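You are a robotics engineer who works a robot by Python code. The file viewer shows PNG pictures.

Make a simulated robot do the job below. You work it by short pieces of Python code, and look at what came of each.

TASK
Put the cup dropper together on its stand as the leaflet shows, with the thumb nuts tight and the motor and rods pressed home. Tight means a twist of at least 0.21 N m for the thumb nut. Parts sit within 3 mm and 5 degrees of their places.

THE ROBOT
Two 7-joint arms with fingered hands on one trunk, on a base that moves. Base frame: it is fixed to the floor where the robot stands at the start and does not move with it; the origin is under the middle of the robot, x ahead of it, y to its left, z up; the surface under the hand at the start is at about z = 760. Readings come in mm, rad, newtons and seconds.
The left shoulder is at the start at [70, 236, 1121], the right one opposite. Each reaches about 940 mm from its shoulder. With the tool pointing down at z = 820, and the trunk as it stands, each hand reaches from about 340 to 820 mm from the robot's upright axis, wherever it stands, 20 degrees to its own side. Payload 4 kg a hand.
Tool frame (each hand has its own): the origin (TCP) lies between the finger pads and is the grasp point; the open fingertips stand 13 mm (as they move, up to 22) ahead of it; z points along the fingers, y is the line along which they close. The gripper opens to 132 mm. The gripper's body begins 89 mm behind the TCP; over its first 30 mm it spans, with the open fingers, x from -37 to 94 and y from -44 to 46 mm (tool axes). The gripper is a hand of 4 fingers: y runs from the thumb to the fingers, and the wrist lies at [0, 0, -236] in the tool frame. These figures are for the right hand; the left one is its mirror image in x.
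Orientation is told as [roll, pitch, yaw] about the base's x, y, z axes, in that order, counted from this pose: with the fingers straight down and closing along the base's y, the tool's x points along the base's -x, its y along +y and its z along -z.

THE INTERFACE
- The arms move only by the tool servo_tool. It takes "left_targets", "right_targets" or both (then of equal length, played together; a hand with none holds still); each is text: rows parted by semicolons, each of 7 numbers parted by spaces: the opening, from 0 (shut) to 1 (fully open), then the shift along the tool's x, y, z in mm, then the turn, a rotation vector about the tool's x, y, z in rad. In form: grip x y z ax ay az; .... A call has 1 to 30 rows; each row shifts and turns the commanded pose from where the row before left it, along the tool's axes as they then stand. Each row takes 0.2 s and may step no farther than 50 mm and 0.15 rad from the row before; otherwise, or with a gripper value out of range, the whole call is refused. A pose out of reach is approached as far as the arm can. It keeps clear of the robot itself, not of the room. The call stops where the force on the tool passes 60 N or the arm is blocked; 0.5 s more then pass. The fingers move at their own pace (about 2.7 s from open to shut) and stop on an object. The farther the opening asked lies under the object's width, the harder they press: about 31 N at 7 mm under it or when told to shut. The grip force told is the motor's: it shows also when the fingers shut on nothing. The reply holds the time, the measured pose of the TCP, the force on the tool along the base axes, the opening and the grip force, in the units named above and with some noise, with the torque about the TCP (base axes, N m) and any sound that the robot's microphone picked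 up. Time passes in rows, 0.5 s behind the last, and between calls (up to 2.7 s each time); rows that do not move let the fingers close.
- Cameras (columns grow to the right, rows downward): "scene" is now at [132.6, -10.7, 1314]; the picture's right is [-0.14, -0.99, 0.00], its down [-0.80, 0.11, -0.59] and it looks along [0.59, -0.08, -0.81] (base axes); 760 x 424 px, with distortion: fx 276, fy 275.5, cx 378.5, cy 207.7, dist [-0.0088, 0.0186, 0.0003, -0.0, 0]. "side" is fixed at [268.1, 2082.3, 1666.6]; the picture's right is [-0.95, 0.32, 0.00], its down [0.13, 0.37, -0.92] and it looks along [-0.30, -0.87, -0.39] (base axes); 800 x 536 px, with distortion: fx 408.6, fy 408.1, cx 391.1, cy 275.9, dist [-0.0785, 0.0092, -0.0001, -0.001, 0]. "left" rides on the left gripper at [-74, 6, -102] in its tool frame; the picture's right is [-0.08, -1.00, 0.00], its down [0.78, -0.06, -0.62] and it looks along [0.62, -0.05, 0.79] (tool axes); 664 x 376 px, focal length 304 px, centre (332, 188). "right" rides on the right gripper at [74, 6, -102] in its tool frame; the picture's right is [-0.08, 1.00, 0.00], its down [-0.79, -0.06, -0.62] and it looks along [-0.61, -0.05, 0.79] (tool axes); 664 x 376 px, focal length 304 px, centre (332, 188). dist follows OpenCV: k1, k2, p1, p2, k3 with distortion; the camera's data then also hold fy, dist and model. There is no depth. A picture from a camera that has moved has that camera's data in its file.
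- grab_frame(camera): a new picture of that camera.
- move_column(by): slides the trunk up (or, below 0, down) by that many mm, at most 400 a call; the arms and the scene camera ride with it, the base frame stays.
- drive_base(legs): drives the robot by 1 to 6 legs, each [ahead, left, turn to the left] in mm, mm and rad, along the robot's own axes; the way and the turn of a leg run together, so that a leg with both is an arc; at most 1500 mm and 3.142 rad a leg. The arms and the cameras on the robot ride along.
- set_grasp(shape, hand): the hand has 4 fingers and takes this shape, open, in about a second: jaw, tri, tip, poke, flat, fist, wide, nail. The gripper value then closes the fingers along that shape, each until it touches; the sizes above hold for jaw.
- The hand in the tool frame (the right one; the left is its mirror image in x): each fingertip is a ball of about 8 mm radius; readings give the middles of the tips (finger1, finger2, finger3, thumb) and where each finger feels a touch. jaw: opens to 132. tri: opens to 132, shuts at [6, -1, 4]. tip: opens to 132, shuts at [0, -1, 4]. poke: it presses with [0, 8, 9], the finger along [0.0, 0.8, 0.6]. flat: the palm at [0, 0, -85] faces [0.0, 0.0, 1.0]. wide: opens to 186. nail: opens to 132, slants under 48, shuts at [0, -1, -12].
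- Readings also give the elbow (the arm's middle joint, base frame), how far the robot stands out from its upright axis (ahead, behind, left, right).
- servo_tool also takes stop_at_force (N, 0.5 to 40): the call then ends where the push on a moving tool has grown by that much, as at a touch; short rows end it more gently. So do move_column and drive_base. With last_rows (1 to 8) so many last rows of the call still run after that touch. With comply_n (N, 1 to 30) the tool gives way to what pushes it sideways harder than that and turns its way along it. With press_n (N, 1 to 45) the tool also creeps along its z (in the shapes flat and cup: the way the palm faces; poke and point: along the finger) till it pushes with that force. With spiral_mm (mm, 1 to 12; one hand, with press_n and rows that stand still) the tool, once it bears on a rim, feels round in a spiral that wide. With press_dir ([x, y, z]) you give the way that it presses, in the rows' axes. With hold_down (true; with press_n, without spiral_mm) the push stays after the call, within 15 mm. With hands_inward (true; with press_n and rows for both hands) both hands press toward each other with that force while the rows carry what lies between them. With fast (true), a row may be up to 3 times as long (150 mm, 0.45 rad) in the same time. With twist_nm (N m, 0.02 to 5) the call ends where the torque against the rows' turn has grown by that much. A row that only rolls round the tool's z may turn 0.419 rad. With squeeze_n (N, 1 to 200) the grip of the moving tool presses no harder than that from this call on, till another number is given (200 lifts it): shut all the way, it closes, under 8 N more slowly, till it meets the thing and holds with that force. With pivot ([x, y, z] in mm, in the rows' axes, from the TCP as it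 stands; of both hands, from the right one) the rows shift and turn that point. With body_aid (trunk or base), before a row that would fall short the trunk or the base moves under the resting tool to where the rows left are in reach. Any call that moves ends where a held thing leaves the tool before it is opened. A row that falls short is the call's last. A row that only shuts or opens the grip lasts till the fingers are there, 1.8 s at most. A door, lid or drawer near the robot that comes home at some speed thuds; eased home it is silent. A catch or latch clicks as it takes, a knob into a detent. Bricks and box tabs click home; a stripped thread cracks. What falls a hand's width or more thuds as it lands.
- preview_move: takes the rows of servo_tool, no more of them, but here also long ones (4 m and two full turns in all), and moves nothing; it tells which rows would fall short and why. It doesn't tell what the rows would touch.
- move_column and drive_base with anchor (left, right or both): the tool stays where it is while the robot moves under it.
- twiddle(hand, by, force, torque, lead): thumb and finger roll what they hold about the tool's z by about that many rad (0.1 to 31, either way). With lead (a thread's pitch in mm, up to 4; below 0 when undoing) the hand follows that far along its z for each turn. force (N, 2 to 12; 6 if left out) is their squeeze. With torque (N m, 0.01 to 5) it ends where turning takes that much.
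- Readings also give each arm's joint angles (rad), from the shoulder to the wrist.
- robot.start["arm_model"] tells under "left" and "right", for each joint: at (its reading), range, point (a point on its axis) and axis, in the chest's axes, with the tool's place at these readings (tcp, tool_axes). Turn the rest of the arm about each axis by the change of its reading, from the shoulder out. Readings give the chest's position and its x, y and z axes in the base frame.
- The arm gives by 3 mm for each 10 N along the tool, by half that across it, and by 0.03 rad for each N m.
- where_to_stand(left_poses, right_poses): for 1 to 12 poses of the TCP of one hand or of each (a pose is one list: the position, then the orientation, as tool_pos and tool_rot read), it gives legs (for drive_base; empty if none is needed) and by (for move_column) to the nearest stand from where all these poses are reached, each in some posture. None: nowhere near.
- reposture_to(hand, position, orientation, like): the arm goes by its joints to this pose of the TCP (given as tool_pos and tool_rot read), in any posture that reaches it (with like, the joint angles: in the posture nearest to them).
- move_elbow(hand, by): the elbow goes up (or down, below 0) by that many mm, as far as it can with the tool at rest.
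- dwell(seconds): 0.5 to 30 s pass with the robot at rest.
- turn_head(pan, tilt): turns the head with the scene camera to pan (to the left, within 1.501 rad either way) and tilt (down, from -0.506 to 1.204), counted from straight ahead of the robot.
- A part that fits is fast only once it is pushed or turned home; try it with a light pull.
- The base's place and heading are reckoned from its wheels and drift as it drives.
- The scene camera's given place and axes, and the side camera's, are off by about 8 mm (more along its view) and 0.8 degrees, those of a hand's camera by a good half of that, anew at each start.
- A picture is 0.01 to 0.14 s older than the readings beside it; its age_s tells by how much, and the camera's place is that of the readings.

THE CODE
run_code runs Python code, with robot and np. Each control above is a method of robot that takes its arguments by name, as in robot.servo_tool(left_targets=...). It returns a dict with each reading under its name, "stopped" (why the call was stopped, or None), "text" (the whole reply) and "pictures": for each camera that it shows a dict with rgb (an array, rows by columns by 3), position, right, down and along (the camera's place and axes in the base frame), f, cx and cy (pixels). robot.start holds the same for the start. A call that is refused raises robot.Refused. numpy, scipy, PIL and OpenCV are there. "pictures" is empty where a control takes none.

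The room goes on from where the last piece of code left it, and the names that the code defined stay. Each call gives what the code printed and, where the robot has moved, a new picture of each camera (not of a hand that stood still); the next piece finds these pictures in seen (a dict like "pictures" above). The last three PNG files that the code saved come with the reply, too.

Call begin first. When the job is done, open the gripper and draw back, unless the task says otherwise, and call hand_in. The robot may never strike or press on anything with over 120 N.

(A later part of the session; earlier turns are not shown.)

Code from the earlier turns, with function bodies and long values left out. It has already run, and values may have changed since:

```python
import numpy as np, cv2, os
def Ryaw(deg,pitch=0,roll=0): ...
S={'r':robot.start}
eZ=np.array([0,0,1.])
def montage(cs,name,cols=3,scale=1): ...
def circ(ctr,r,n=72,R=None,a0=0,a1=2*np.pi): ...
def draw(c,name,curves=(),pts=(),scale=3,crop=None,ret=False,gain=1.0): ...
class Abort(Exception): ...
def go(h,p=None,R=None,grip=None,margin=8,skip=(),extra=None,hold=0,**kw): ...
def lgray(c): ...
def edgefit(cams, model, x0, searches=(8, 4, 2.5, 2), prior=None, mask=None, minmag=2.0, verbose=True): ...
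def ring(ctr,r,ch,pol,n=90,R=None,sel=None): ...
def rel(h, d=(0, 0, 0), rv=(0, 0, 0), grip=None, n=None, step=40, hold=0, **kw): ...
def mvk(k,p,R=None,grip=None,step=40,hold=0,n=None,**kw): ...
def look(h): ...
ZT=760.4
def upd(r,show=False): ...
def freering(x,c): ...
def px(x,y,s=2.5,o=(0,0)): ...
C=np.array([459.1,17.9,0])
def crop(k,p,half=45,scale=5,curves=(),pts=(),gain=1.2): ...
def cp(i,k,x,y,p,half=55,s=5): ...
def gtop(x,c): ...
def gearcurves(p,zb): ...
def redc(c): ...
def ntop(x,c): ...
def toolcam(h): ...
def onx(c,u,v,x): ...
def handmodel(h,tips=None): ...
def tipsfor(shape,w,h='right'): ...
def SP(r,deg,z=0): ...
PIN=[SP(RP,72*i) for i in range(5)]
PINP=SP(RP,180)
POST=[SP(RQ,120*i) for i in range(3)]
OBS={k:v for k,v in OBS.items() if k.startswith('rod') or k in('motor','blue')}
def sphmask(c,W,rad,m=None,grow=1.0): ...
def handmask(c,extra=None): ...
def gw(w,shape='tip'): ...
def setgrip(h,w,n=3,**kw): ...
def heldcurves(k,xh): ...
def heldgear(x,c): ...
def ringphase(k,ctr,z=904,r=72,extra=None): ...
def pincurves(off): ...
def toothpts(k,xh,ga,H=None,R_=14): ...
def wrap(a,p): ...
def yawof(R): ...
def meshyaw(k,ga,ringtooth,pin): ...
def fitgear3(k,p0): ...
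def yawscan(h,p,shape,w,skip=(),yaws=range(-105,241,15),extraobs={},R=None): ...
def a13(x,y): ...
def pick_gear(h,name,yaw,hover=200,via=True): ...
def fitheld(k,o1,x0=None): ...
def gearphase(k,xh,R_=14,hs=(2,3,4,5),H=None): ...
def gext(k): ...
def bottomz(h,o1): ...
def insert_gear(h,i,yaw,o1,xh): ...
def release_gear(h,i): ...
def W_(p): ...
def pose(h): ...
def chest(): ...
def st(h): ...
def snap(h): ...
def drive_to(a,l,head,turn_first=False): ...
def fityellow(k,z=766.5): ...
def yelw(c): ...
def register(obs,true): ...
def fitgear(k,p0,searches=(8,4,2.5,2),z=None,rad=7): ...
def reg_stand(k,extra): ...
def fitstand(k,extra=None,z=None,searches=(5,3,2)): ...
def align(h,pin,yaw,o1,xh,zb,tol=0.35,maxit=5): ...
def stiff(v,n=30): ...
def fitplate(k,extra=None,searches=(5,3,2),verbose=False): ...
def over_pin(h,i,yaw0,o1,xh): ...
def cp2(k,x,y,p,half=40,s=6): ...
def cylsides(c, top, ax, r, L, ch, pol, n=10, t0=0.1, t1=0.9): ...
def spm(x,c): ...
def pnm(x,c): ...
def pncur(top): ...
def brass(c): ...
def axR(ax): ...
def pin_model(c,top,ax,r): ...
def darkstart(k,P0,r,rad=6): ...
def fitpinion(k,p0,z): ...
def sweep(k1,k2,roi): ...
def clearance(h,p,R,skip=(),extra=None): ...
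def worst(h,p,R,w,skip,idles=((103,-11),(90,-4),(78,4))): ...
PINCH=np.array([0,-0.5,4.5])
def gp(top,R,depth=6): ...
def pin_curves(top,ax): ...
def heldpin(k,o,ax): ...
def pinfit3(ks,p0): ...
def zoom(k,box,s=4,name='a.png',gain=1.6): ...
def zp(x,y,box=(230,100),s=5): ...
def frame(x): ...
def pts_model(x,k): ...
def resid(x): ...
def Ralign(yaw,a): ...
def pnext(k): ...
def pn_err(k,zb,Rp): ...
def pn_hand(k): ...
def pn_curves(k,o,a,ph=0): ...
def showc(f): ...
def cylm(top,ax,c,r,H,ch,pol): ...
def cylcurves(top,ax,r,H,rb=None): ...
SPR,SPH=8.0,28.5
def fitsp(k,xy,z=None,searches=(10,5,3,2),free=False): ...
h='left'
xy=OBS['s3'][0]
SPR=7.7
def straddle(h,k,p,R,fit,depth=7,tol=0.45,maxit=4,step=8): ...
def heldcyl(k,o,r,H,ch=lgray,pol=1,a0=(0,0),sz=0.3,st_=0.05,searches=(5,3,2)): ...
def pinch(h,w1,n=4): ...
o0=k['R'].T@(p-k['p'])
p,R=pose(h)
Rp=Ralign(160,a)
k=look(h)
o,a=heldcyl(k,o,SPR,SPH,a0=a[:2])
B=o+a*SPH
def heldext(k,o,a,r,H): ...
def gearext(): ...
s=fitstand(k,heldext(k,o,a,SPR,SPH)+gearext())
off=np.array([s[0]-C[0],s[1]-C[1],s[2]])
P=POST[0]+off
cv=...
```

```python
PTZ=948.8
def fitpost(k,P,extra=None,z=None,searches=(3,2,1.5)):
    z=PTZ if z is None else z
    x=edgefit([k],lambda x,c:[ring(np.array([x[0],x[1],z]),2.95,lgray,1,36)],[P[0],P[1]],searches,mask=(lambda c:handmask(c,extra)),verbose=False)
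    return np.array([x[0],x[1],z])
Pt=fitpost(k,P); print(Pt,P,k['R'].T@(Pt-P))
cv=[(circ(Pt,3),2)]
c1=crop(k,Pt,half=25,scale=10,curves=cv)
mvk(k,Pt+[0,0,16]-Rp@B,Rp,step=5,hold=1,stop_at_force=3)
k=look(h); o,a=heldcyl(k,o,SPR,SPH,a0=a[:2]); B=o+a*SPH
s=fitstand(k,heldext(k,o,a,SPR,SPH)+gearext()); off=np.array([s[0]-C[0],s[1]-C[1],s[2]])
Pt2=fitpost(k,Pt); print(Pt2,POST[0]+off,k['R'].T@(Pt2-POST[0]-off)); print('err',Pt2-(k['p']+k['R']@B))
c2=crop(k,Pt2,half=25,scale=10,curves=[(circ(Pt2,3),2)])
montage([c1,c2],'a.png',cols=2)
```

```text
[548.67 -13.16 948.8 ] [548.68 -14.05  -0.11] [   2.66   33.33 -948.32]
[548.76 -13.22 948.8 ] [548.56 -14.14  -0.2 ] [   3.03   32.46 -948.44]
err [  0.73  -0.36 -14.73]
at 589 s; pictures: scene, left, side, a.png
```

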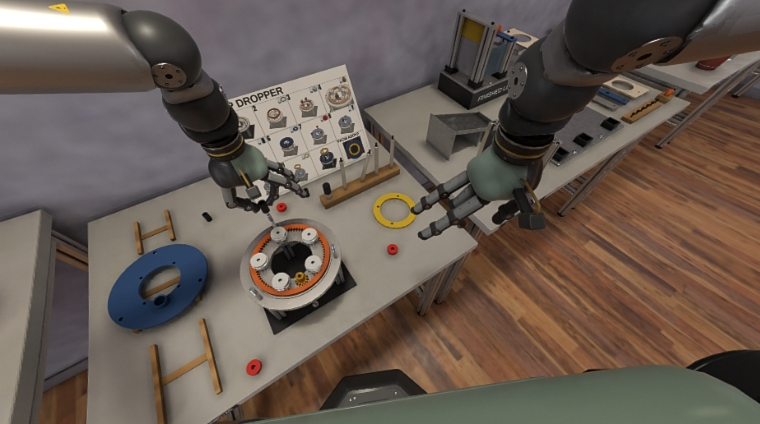

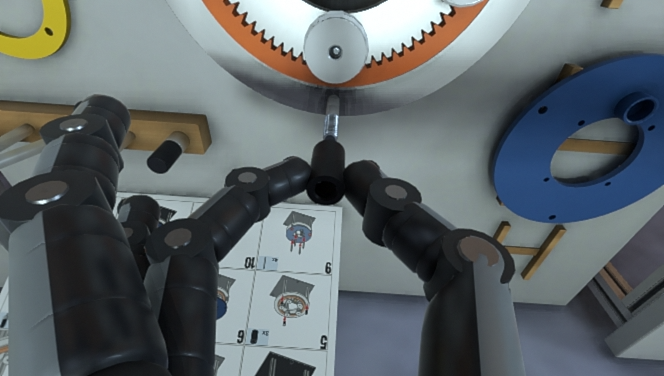

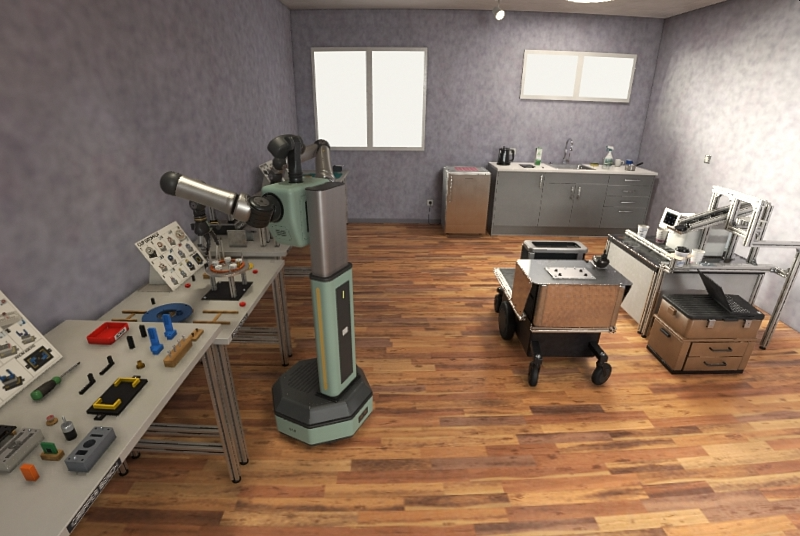

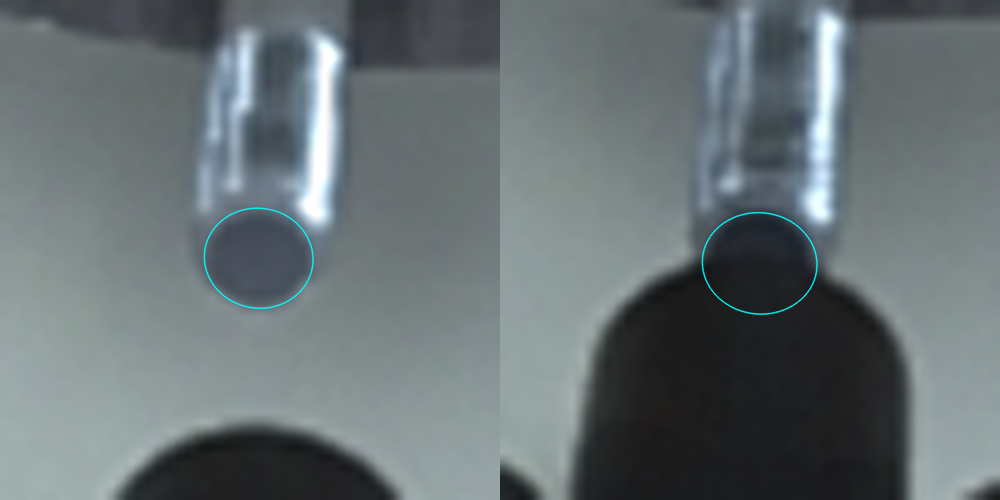

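```python
def align_post(h,k,i,dP,o,a,yaw,gap=4,tol=0.4,maxit=4):
    for it in range(maxit+1):
        o,a=heldcyl(k,o,SPR,SPH,a0=a[:2]); B=o+a*SPH; Rp=Ralign(yaw,a)
        s=fitstand(k,heldext(k,o,a,SPR,SPH)+gearext()); off=np.array([s[0]-C[0],s[1]-C[1],0])
        tg=POST[i]+off+[dP[0],dP[1],PTZ+gap]
        e=tg-(k['p']+k['R']@B); print('  err',np.round(e,2),'dz',round(s[2],2),'a',np.round(a,3))
        if (it>0 and np.hypot(*e[:2])<tol) or it==maxit: break
        mvk(k,tg-Rp@B,Rp,step=5,hold=1,stop_at_force=3)
        if S['r']['stopped']: raise Abort('touch')
        k=look(h)
    return k,o,a
k,o,a=align_post(h,k,0,(0.1,0.9),o,a,160)
rel(h,d=(0,0,-16),n=8,stop_at_force=2.5); st(h)
if not S['r']['stopped']:
    rel(h,d=(0,0,-46),n=15,stop_at_force=2.5); st(h)
k=look(h); B=o+a*SPH; print('bottom',k['p']+k['R']@B)
draw(k,'a.png',curves=cylcurves(k['p']+k['R']@o,-k['R']@a,SPR,SPH,4.5),scale=6,crop=(250,80,420,250),gain=1.4)
```

```text
err [  0.63  -0.38 -10.71] dz -0.2 a [-0.01 -0.04  1.  ]
  err [-0.95  0.73 -0.3 ] dz -0.07 a [-0.   -0.04  1.  ]
  err [ 0.23 -0.74  0.34] dz -0.12 a [-0.   -0.04  1.  ]
  err [ 0.34 -0.01 -0.19] dz -0.07 a [-0.   -0.04  1.  ]
left t 595.0 pos [549.2 -13.  962.5] rot [  2.6   0.1 159.7] F [0.3, -0.2, 0.3] M [0.03, 0.0, 0.0] w 10.2 gf 5.4
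STOPPED: stopped in row 15 (left hand): the force on the tool changed by as much as was asked; the commanded pose now l
left t 598.6 pos [548.3 -13.  920.6] rot [  2.6   0.1 159.7] F [0.3, 1.1, 1.1] M [0.01, -0.02, -0.04] w 10.5 gf 3.1
bottom [548.52 -13.81 895.16]
at 599 s; pictures: scene, left, side, a.png
```

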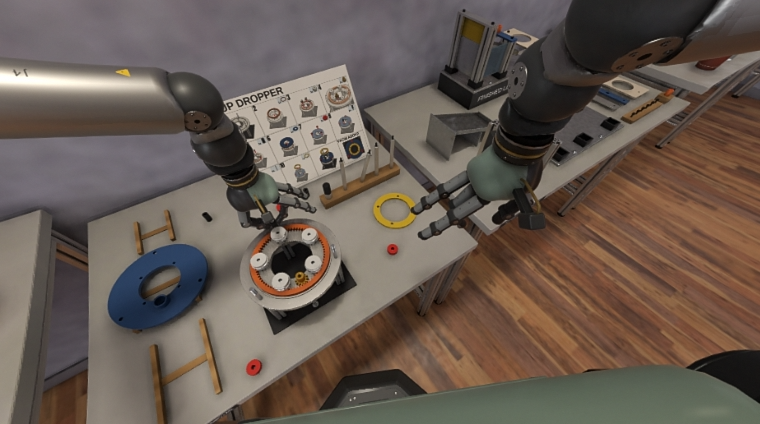

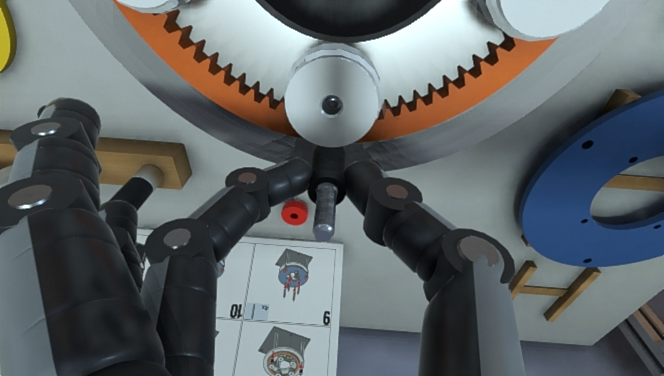

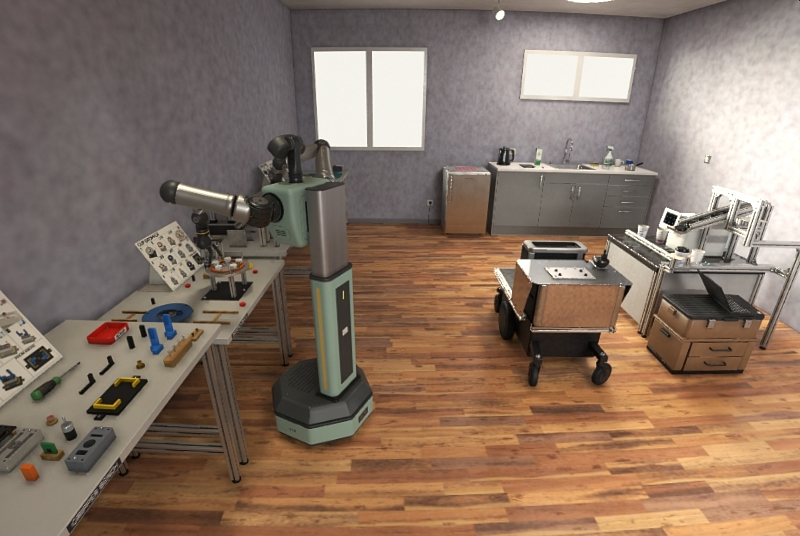

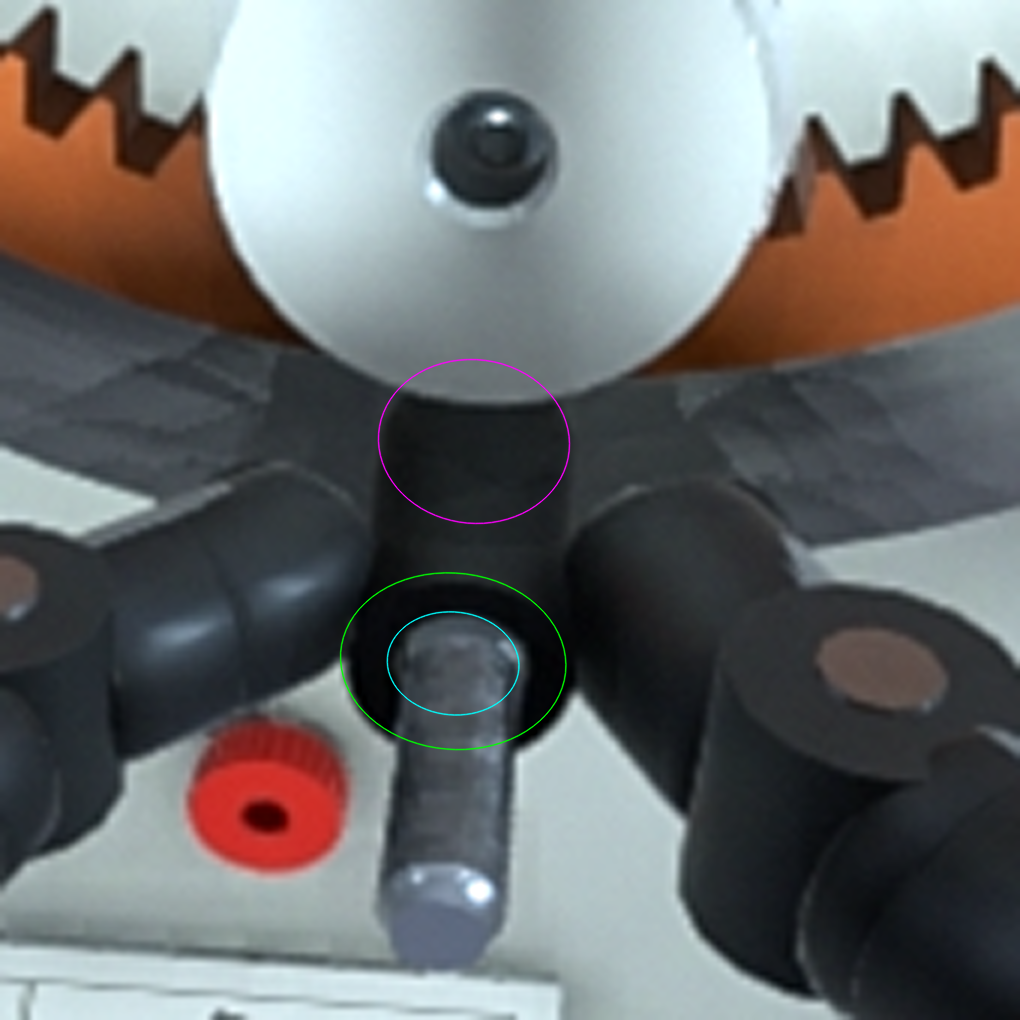

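```python
setgrip(h,28,n=4); rel(h,d=(0,0,50),n=6,stop_at_force=4); st(h)
k=look(h); zoom(k,(250,40,420,210),5,gain=1.3)
OBS['sp0']=(POST[0][:2].copy(),8,923)
p,R=pose(h); go(h,np.array([p[0],p[1],1030.]),R)
go(h,np.array([650,190,1030.]),Ryaw(110),grip=gw(30)); st(h)
upd(robot.drive_base(legs=[[170,0,0]])); print(S['r']['stopped'], S['r']['robot x, y, heading']); st('left'); st('right')
```

```text
left t 603.6 pos [548.5 -13.6 969.4] rot [  2.6   0.1 159.7] F [0.4, -0.2, -0.4] M [0.0, 0.0, 0.0] w 27.5 gf 0.0
left t 607.6 pos [ 646.6  193.9 1030.7] rot [  0.   -0.6 110.2] F [1.3, -0.1, -0.1] M [-0.01, 0.03, 0.01] w 28.8 gf 0.0
None [171.4, 100.8, -0.77]
left t 609.6 pos [ 768.6   78.9 1028.4] rot [ -0.1  -0.5 110.5] F [0.4, -0.3, -0.1] M [0.0, -0.01, 0.02] w 28.8 gf 0.1
right t 609.6 pos [ 289.9 -307.9 1069.2] rot [  0.    0.3 -44.3] F [0.3, 0.1, 0.1] M [0.01, -0.01, -0.04] w 44.5 gf 0.0
at 610 s; pictures: scene, right, left, side, a.png
```

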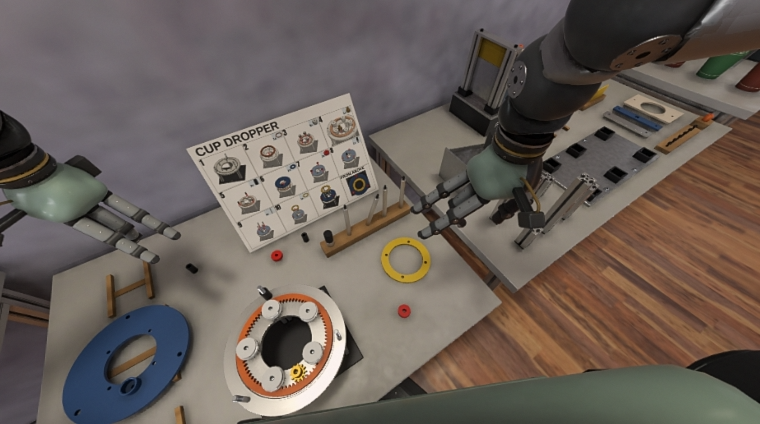

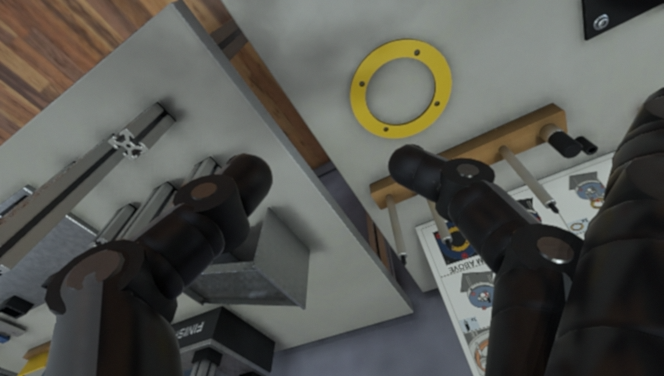

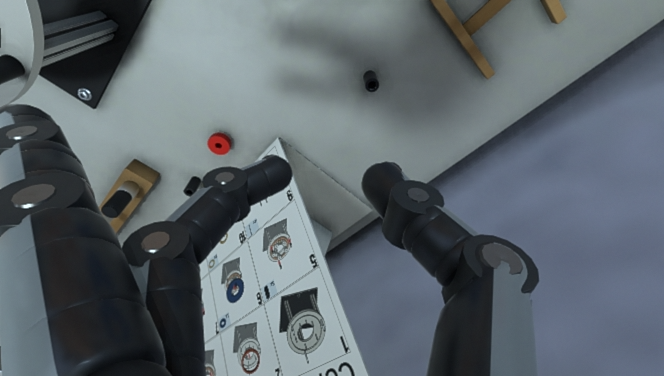

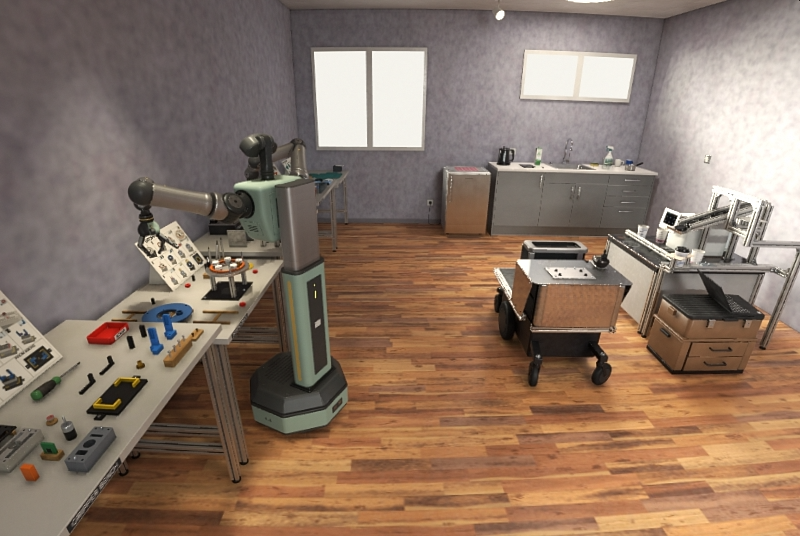

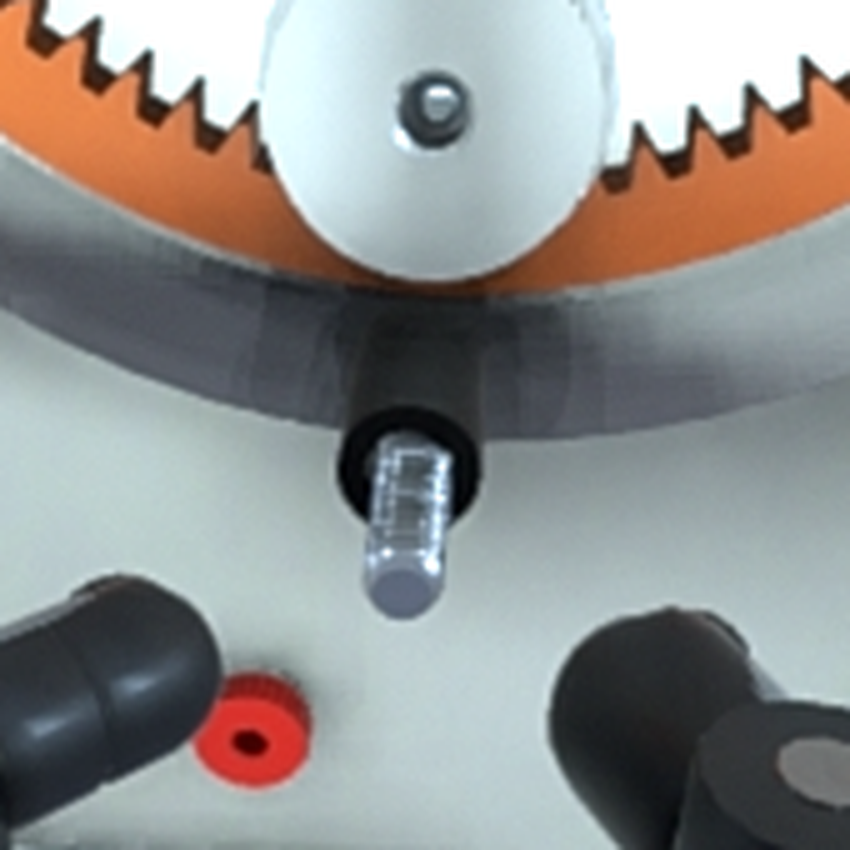

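```python
def over_spacer(h,nm,yaw,zhi=1010,ztab=None):
    xy=OBS[nm][0]; R=Ryaw(yaw); z=(ZT if ztab is None else ztab)+SPH
    go(h,np.array([xy[0],xy[1],zhi]),R,grip=gw(30))
    go(h,np.array([xy[0],xy[1],835.]),R,hold=1); st(h)
    k=look(h); p=fitsp(k,xy,z,searches=(14,8,4,2)); print(p, fitsp(k,p,free=True))
    return k,p,R
k,p,R=over_spacer('left','s1',110)
draw(k,'a.png',curves=cylcurves(p,eZ,SPR,SPH,4.5),scale=5,crop=(250,30,420,210),gain=1.5)
```

```text
left t 612.8 pos [829.7  57.5 835.7] rot [ -0.1   0.2 110. ] F [-0.1, -0.3, 0.7] M [0.02, -0.04, -0.01] w 28.8 gf 0.0
[828.35  60.55 788.9 ] [828.31  60.65 789.3    7.67  28.9 ]
at 613 s; pictures: scene, left, side, a.png
```

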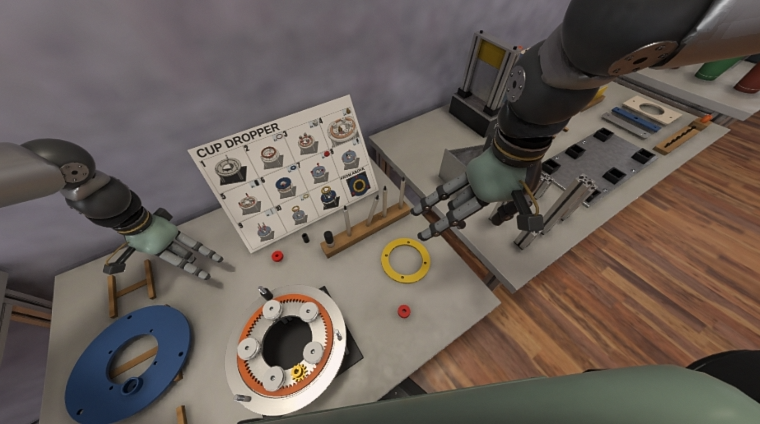

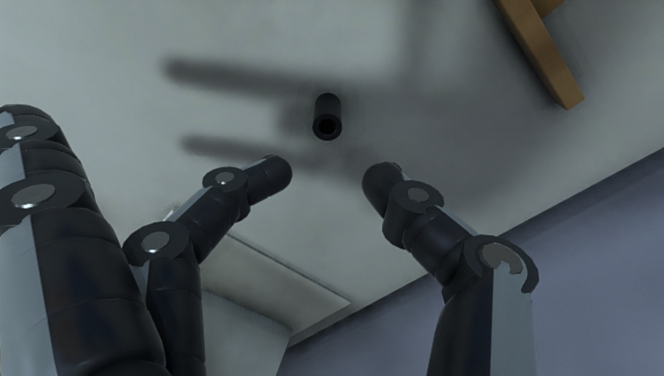

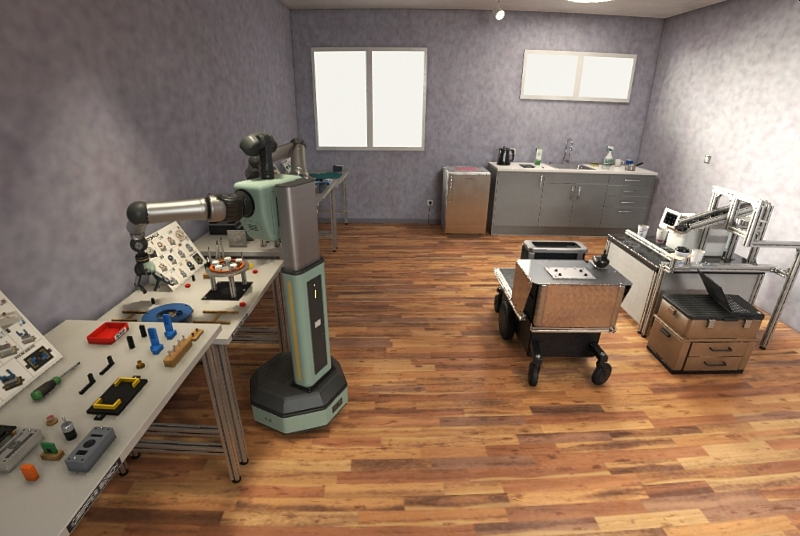

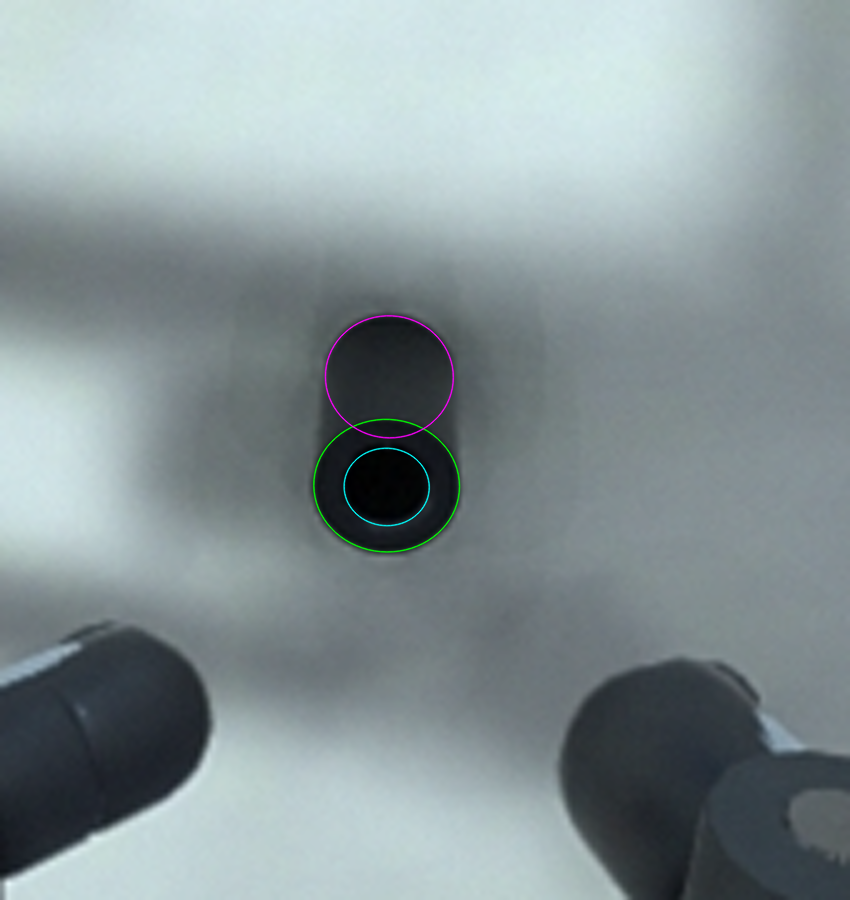

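```python
def take_spacer(h,k,p,R,nm,dz=0):
    z=ZT+SPH+dz
    mvk(k,p+[0,0,14],R,step=10,hold=1,stop_at_force=4)
    if S['r']['stopped']: raise Abort('touch')
    k=look(h); p=fitsp(k,p,z)
    k,p=straddle(h,k,p,R,lambda k,p:fitsp(k,p,z,searches=(6,3,2)))
    print(fitsp(k,p,free=True))
    o0=k['R'].T@(p-k['p'])
    pinch(h,20)
    rel(h,d=(0,0,25),n=4,hold=1,squeeze_n=5); st(h)
    k=look(h); o,a=heldcyl(k,o0,SPR,SPH); print(o0,o,a)
    draw(k,'a.png',curves=cylcurves(k['p']+k['R']@o,-k['R']@a,SPR,SPH,4.5),scale=5,crop=(250,100,420,230),gain=1.8)
    OBS.pop(nm,None)
    return k,o,a
k,oL,aL=take_spacer('left',k,p,R,'s1',dz=-0.8)
```

```text
err tool [ 2.58  0.3  19.24] p [828.5   58.87 788.1 ]
  err tool [-1.64 -0.09 -1.93] p [828.81  60.85 788.1 ]
  err tool [ 0.35 -0.45  0.16] p [828.59  60.24 788.1 ]
[828.26  60.94 789.43   7.67  29.02]
left t 622.5 pos [827.6  59.4 785.9] rot [ -0.3  -0.2 110. ] F [-0.4, 0.1, 0.4] M [0.01, -0.01, 0.01] w 11.9 gf 4.1
touch [None, [-0.5, 7.3, 5.4], None, [-0.8, -8.3, 3.1]]
left t 623.7 pos [826.8  61.  810.5] rot [ -0.4  -0.2 110. ] F [-0.4, -0.9, -0.7] M [0.01, 0.01, -0.02] w 11.0 gf 5.2
[ 0.34 -0.97 -2.33] [ 1.18  0.06 -2.34] [-0.03 -0.04  1.  ]
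at 624 s; pictures: scene, left, side, a.png
```

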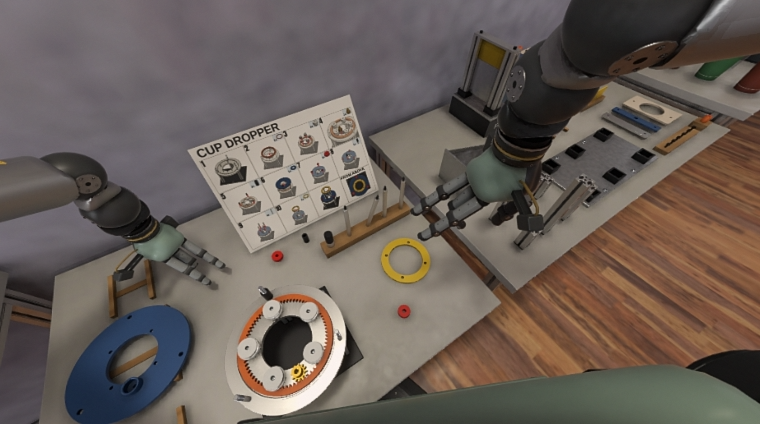

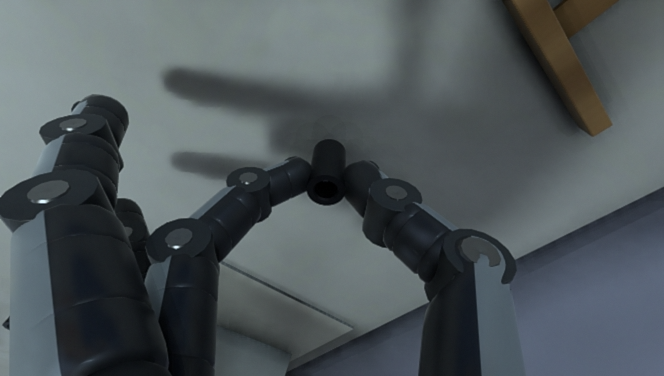

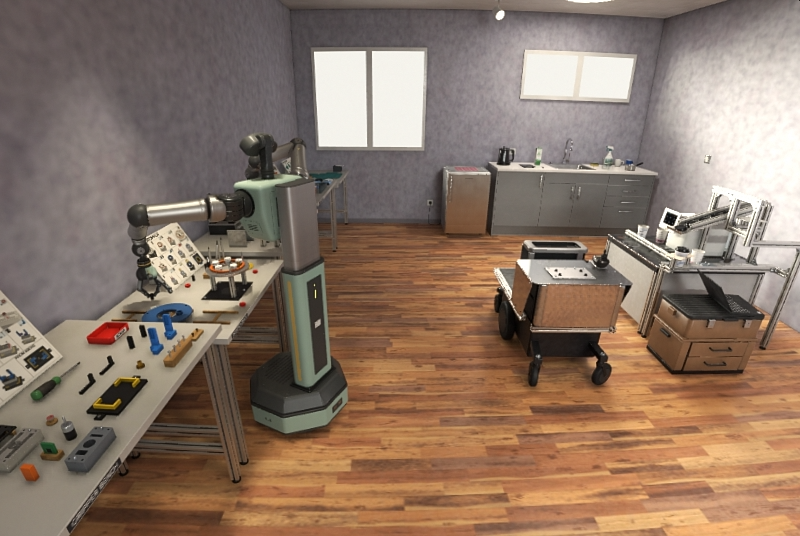

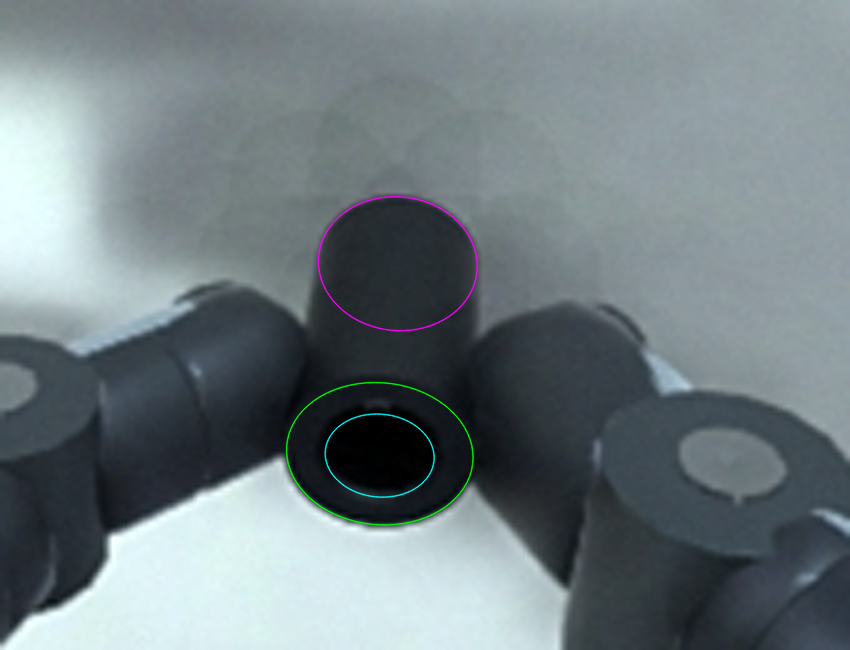

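```python
oL[2]=-3.2
p,R=pose('left'); go('left',np.array([p[0],p[1],1030.]),R); go('left',np.array([770,170,1030.]),R); st('left')
h='right'
go(h,np.array([480,-260,1060.]),Ryaw(0),grip=gw(30)); st(h)
xy=OBS['s2'][0]
for z in (900,835,786.5): print(z,worst(h,np.array([xy[0],xy[1],z]),Ryaw(38),30,('s2',)))
k,p,R=over_spacer(h,'s2',38,zhi=1030)
draw(k,'a.png',curves=cylcurves(p,eZ,SPR,SPH,4.5),scale=5,crop=(250,30,420,210),gain=1.5)
```

```text
Traceback (most recent call last):
  File "code117", line 2, in <module>
    p,R=pose('left'); go('left',np.array([p[0],p[1],1030.]),R); go('left',np.array([770,170,1030.]),R); st('left')
                                                                ~~^^^^^^^^^^^^^^^^^^^^^^^^^^^^^^^^^^^^
  File "code20", line 43, in go
    if 'every row' not in t: raise Abort(t)
                             ^^^^^^^^^^^^^^
Abort: left hand would fall short: row 3, 4 (row 3: joint 3, 5 at its end (1 is at the shoulder); short by 26.0 mm and 0.0 rad; another posture of the arm reaches the last pose; with body_aid the robot looks for a place from which the rows are in reach)
at 626 s; pictures: scene, left, side
```

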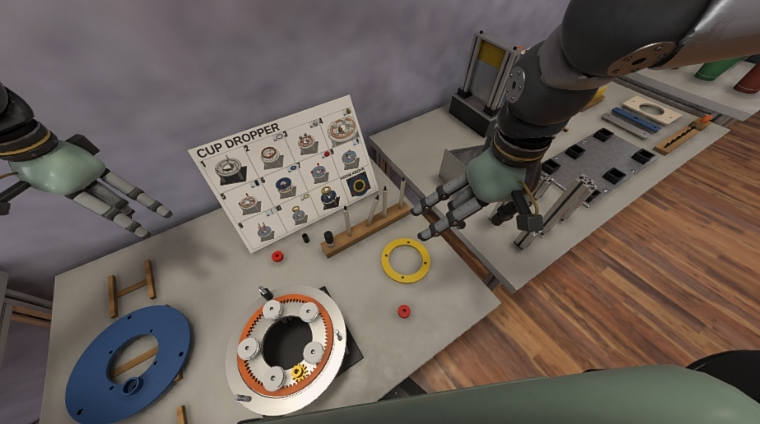

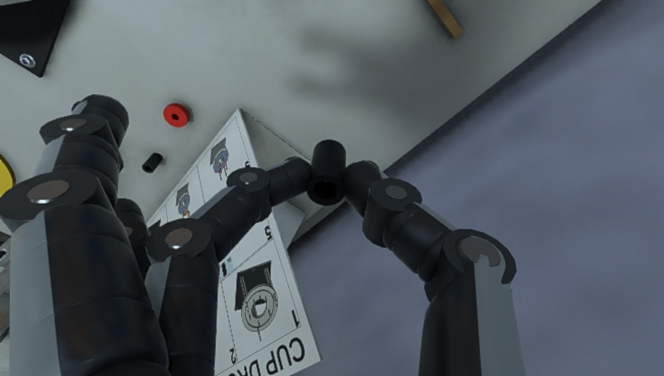

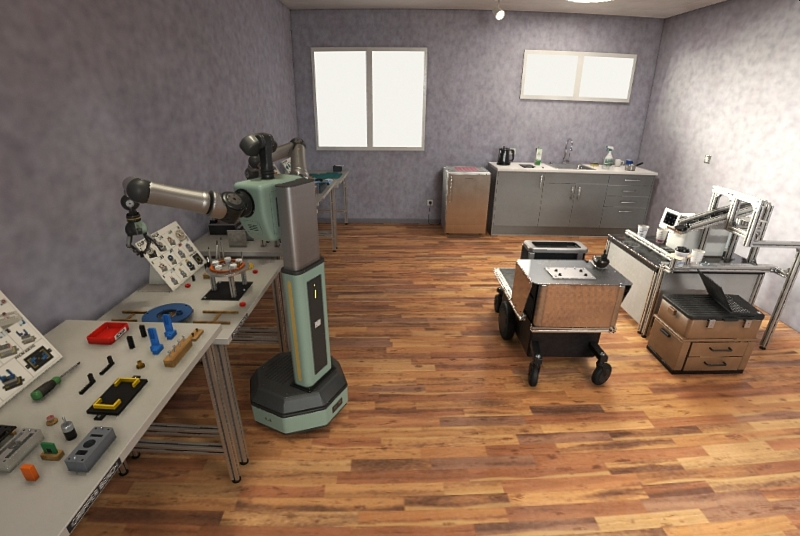

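```python
h='right'
go(h,np.array([480,-260,1060.]),Ryaw(0),grip=gw(30)); st(h)
xy=OBS['s2'][0]
for z in (900,835,786.5): print(z,worst(h,np.array([xy[0],xy[1],z]),Ryaw(38),30,('s2',)))
k,p,R=over_spacer(h,'s2',38,zhi=1030)
draw(k,'a.png',curves=cylcurves(p,eZ,SPR,SPH,4.5),scale=5,crop=(250,30,420,210),gain=1.5)
```

```text
right t 628.1 pos [ 478.5 -260.2 1059.2] rot [ 0.1 -0.2 -0. ] F [0.6, 0.2, 0.3] M [0.0, 0.01, 0.02] w 28.2 gf 0.0
900 (68.5, 'rod0')
835 (20.5, 'rod0')
786.5 (11.5, 'table')
right t 631.9 pos [ 671.5 -189.2  835. ] rot [-0.3  0.  38. ] F [0.7, 0.4, 0.0] M [-0.01, 0.01, -0.02] w 28.2 gf 0.0
[ 667.92 -185.47  788.9 ] [ 667.82 -185.54  789.3     7.51   28.95]
at 632 s; pictures: scene, right, side, a.png
```

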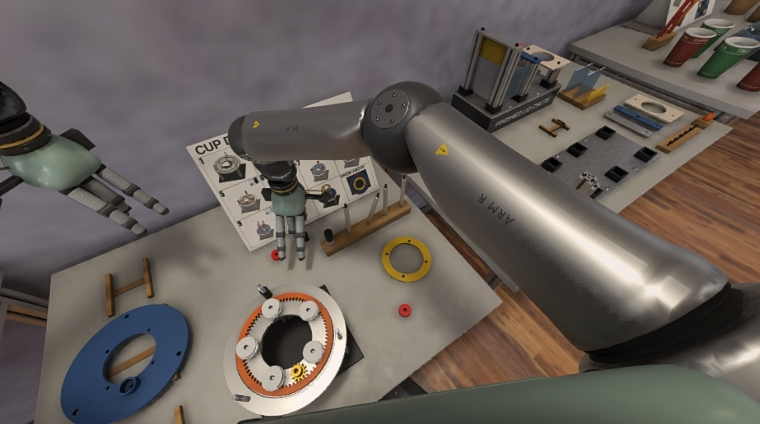

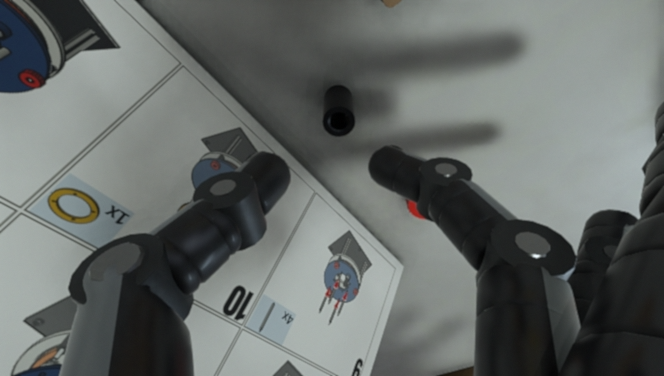

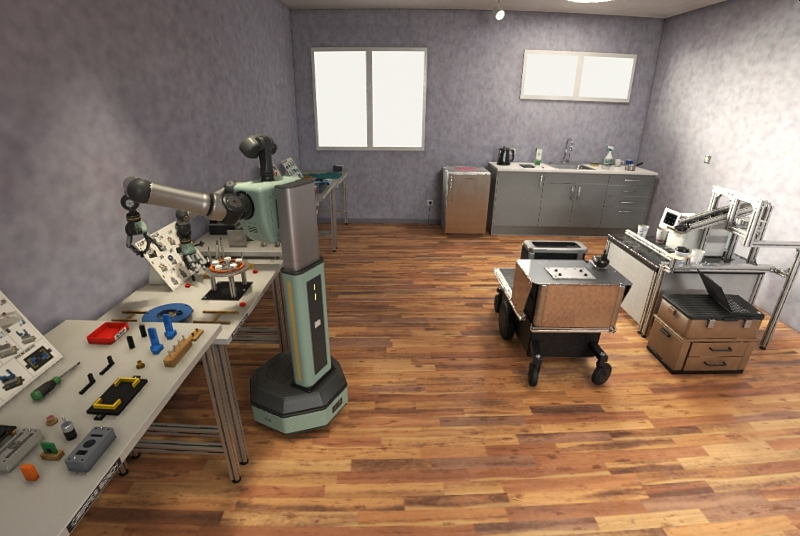

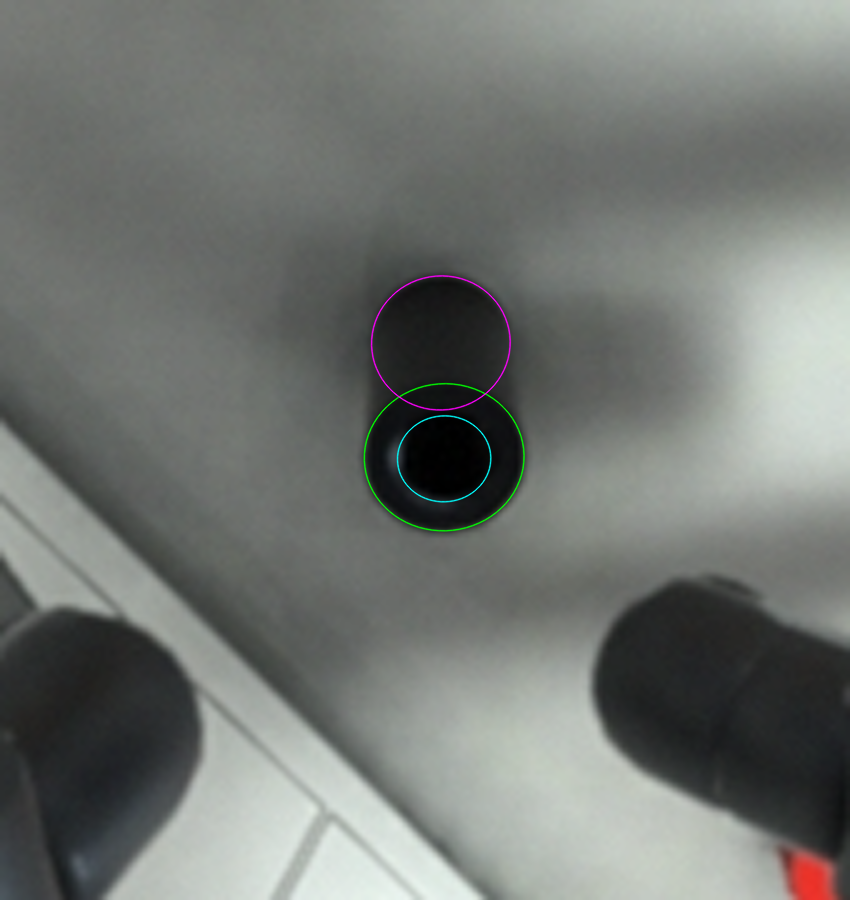

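```python
k,oR,aR=take_spacer('right',k,p,R,'s2',dz=0)
```

```text
err tool [-0.58  1.39 16.98] p [ 666.55 -185.61  788.9 ]
  err tool [-1.35 -0.53  0.01] p [ 666.74 -185.38  788.9 ]
  err tool [ 0.01 -0.93 -0.43] p [ 666.59 -186.22  788.9 ]
  err tool [ 1.08 -0.16  0.03] p [ 666.42 -185.84  788.9 ]
  err tool [-1.14 -0.57 -0.02] p [ 666.7 -185.7  788.9]
[ 666.68 -185.72  788.94    7.55   28.62]
right t 644.4 pos [ 665.2 -186.2  786.1] rot [-0.2 -0.1 38.1] F [-0.5, 0.3, 0.7] M [0.03, -0.01, 0.05] w 11.2 gf 4.2
touch [None, [-0.2, 7.3, 4.9], None, [-1.1, -7.9, 4.1]]
right t 646.2 pos [ 666.4 -185.8  811.8] rot [ 0.1  0.4 38.1] F [0.2, -0.1, 0.3] M [0.0, -0.03, -0.02] w 10.3 gf 5.2
[-1.15 -1.09 -2.52] [-1.06 -0.12 -2.49] [-0.01 -0.03  1.  ]
at 647 s; pictures: scene, right, side, a.png
```

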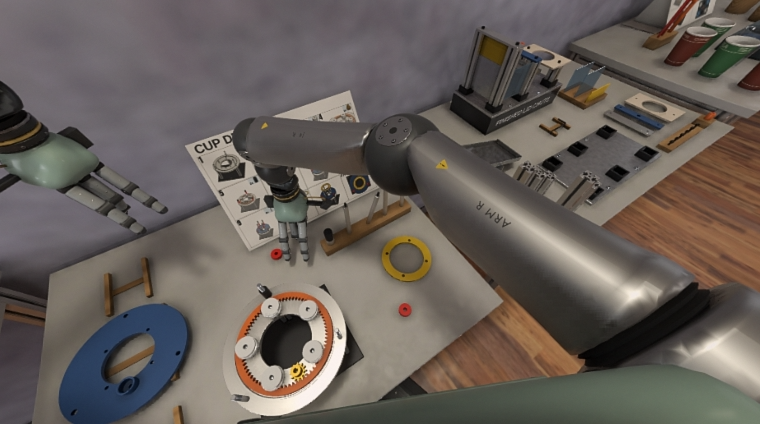

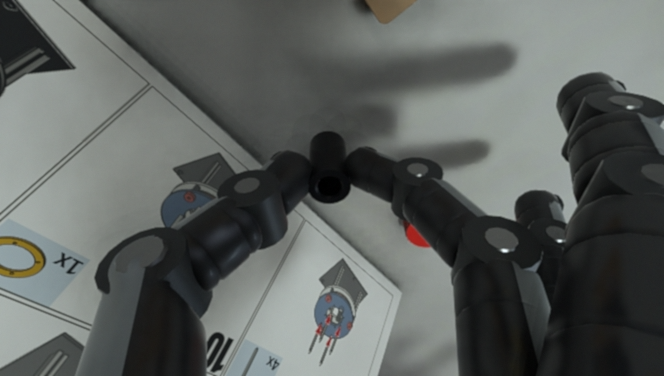

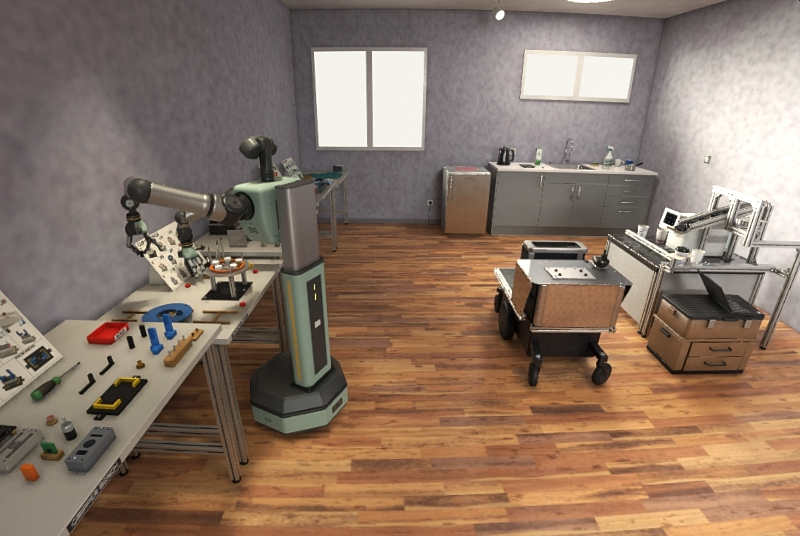

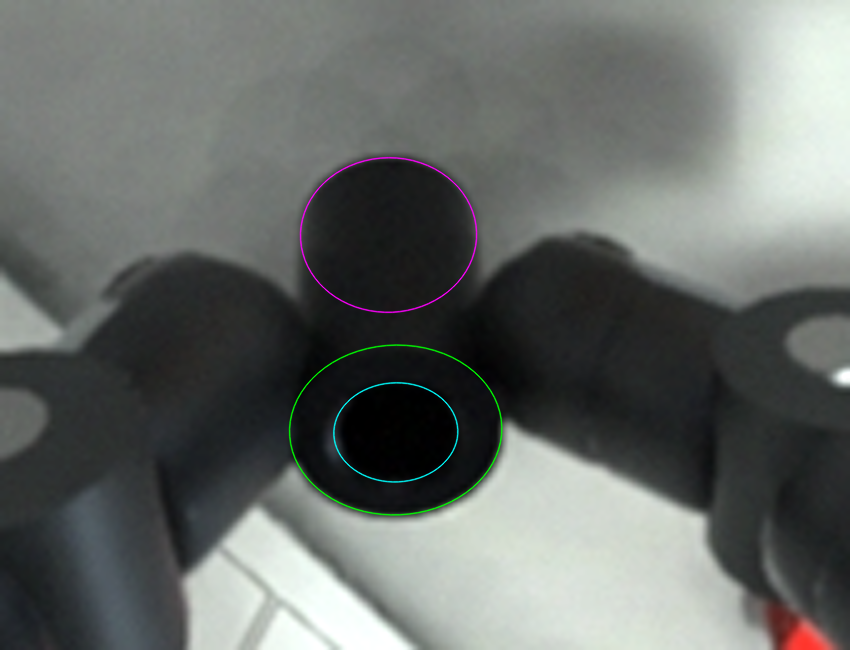

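```python
p,R=pose('right'); go('right',np.array([p[0],p[1],1040.]),R); go('right',np.array([500,-300,1050.]),Ryaw(20)); st('right')
upd(robot.drive_base(legs=[[-170,0,0]])); print(S['r']['stopped'], S['r']['robot x, y, heading']); st('left'); st('right')
def over_post(h,i,o,a,yaw,reg=True,zb=978):
    Rp=Ralign(yaw,a); B=o+a*SPH
    go(h,np.array([POST[i][0],POST[i][1],1025.]),Rp)
    go(h,np.array([POST[i][0],POST[i][1],zb])-Rp@B,Rp,hold=1); st(h)
    k=look(h); o,a=heldcyl(k,o,SPR,SPH,a0=a[:2]); B=o+a*SPH; print(o,a)
    ex=heldext(k,o,a,SPR,SPH)+gearext()
    if reg:
        reg_stand(k,ex); k=look(h); ex=heldext(k,o,a,SPR,SPH)+gearext()
    s=fitstand(k,ex); off=np.array([s[0]-C[0],s[1]-C[1],0]); print(s)
    Pt=fitpost(k,POST[i]+off); dP=(Pt-POST[i]-off)[:2]; print('dP',dP)
    cv=[(circ(Pt,3),2),(circ(np.array([C[0],C[1],894.+s[2]])+off,108),1),(circ(np.array([C[0],C[1],894.+s[2]])+off,46),1)]
    draw(k,'a.png',curves=cylcurves(k['p']+k['R']@o,-k['R']@a,SPR,SPH,4.5)+cv,scale=6,crop=(250,50,420,220),gain=1.4)
    return k,o,a,dP
k,oL,aL,dP=over_post('left',1,oL,aL,100)
```

```text
right t 650.8 pos [ 500.  -302.5 1050.7] rot [-0.2  0.  19.9] F [-0.8, -0.1, 0.0] M [-0.05, -0.05, -0.04] w 10.2 gf 4.9
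None [50.6, 224.7, -0.774]
left t 652.1 pos [ 701.3  181.1 1033.9] rot [ -0.5   0.1 109.9] F [-0.6, 0.5, 0.0] M [-0.01, -0.07, 0.01] w 10.5 gf 5.1
right t 652.1 pos [ 375.1 -180.6 1052.3] rot [-0.4 -0.2 19.7] F [-0.9, 0.0, 0.6] M [-0.02, -0.05, -0.04] w 10.2 gf 4.9
left t 655.1 pos [ 441.   114.8 1002.5] rot [  2.3   2.  100. ] F [1.2, -1.0, 0.4] M [-0.01, 0.01, -0.01] w 10.4 gf 5.5
[ 0.45 -0.35 -3.17] [-0.   -0.01  1.  ]
drift [ 0.49 -0.32  0.  ] dz -0.4542567764022551
[459.16  17.9   -0.48]
dP [-0.91  0.57]
at 656 s; pictures: scene, right, left, side, a.png
```

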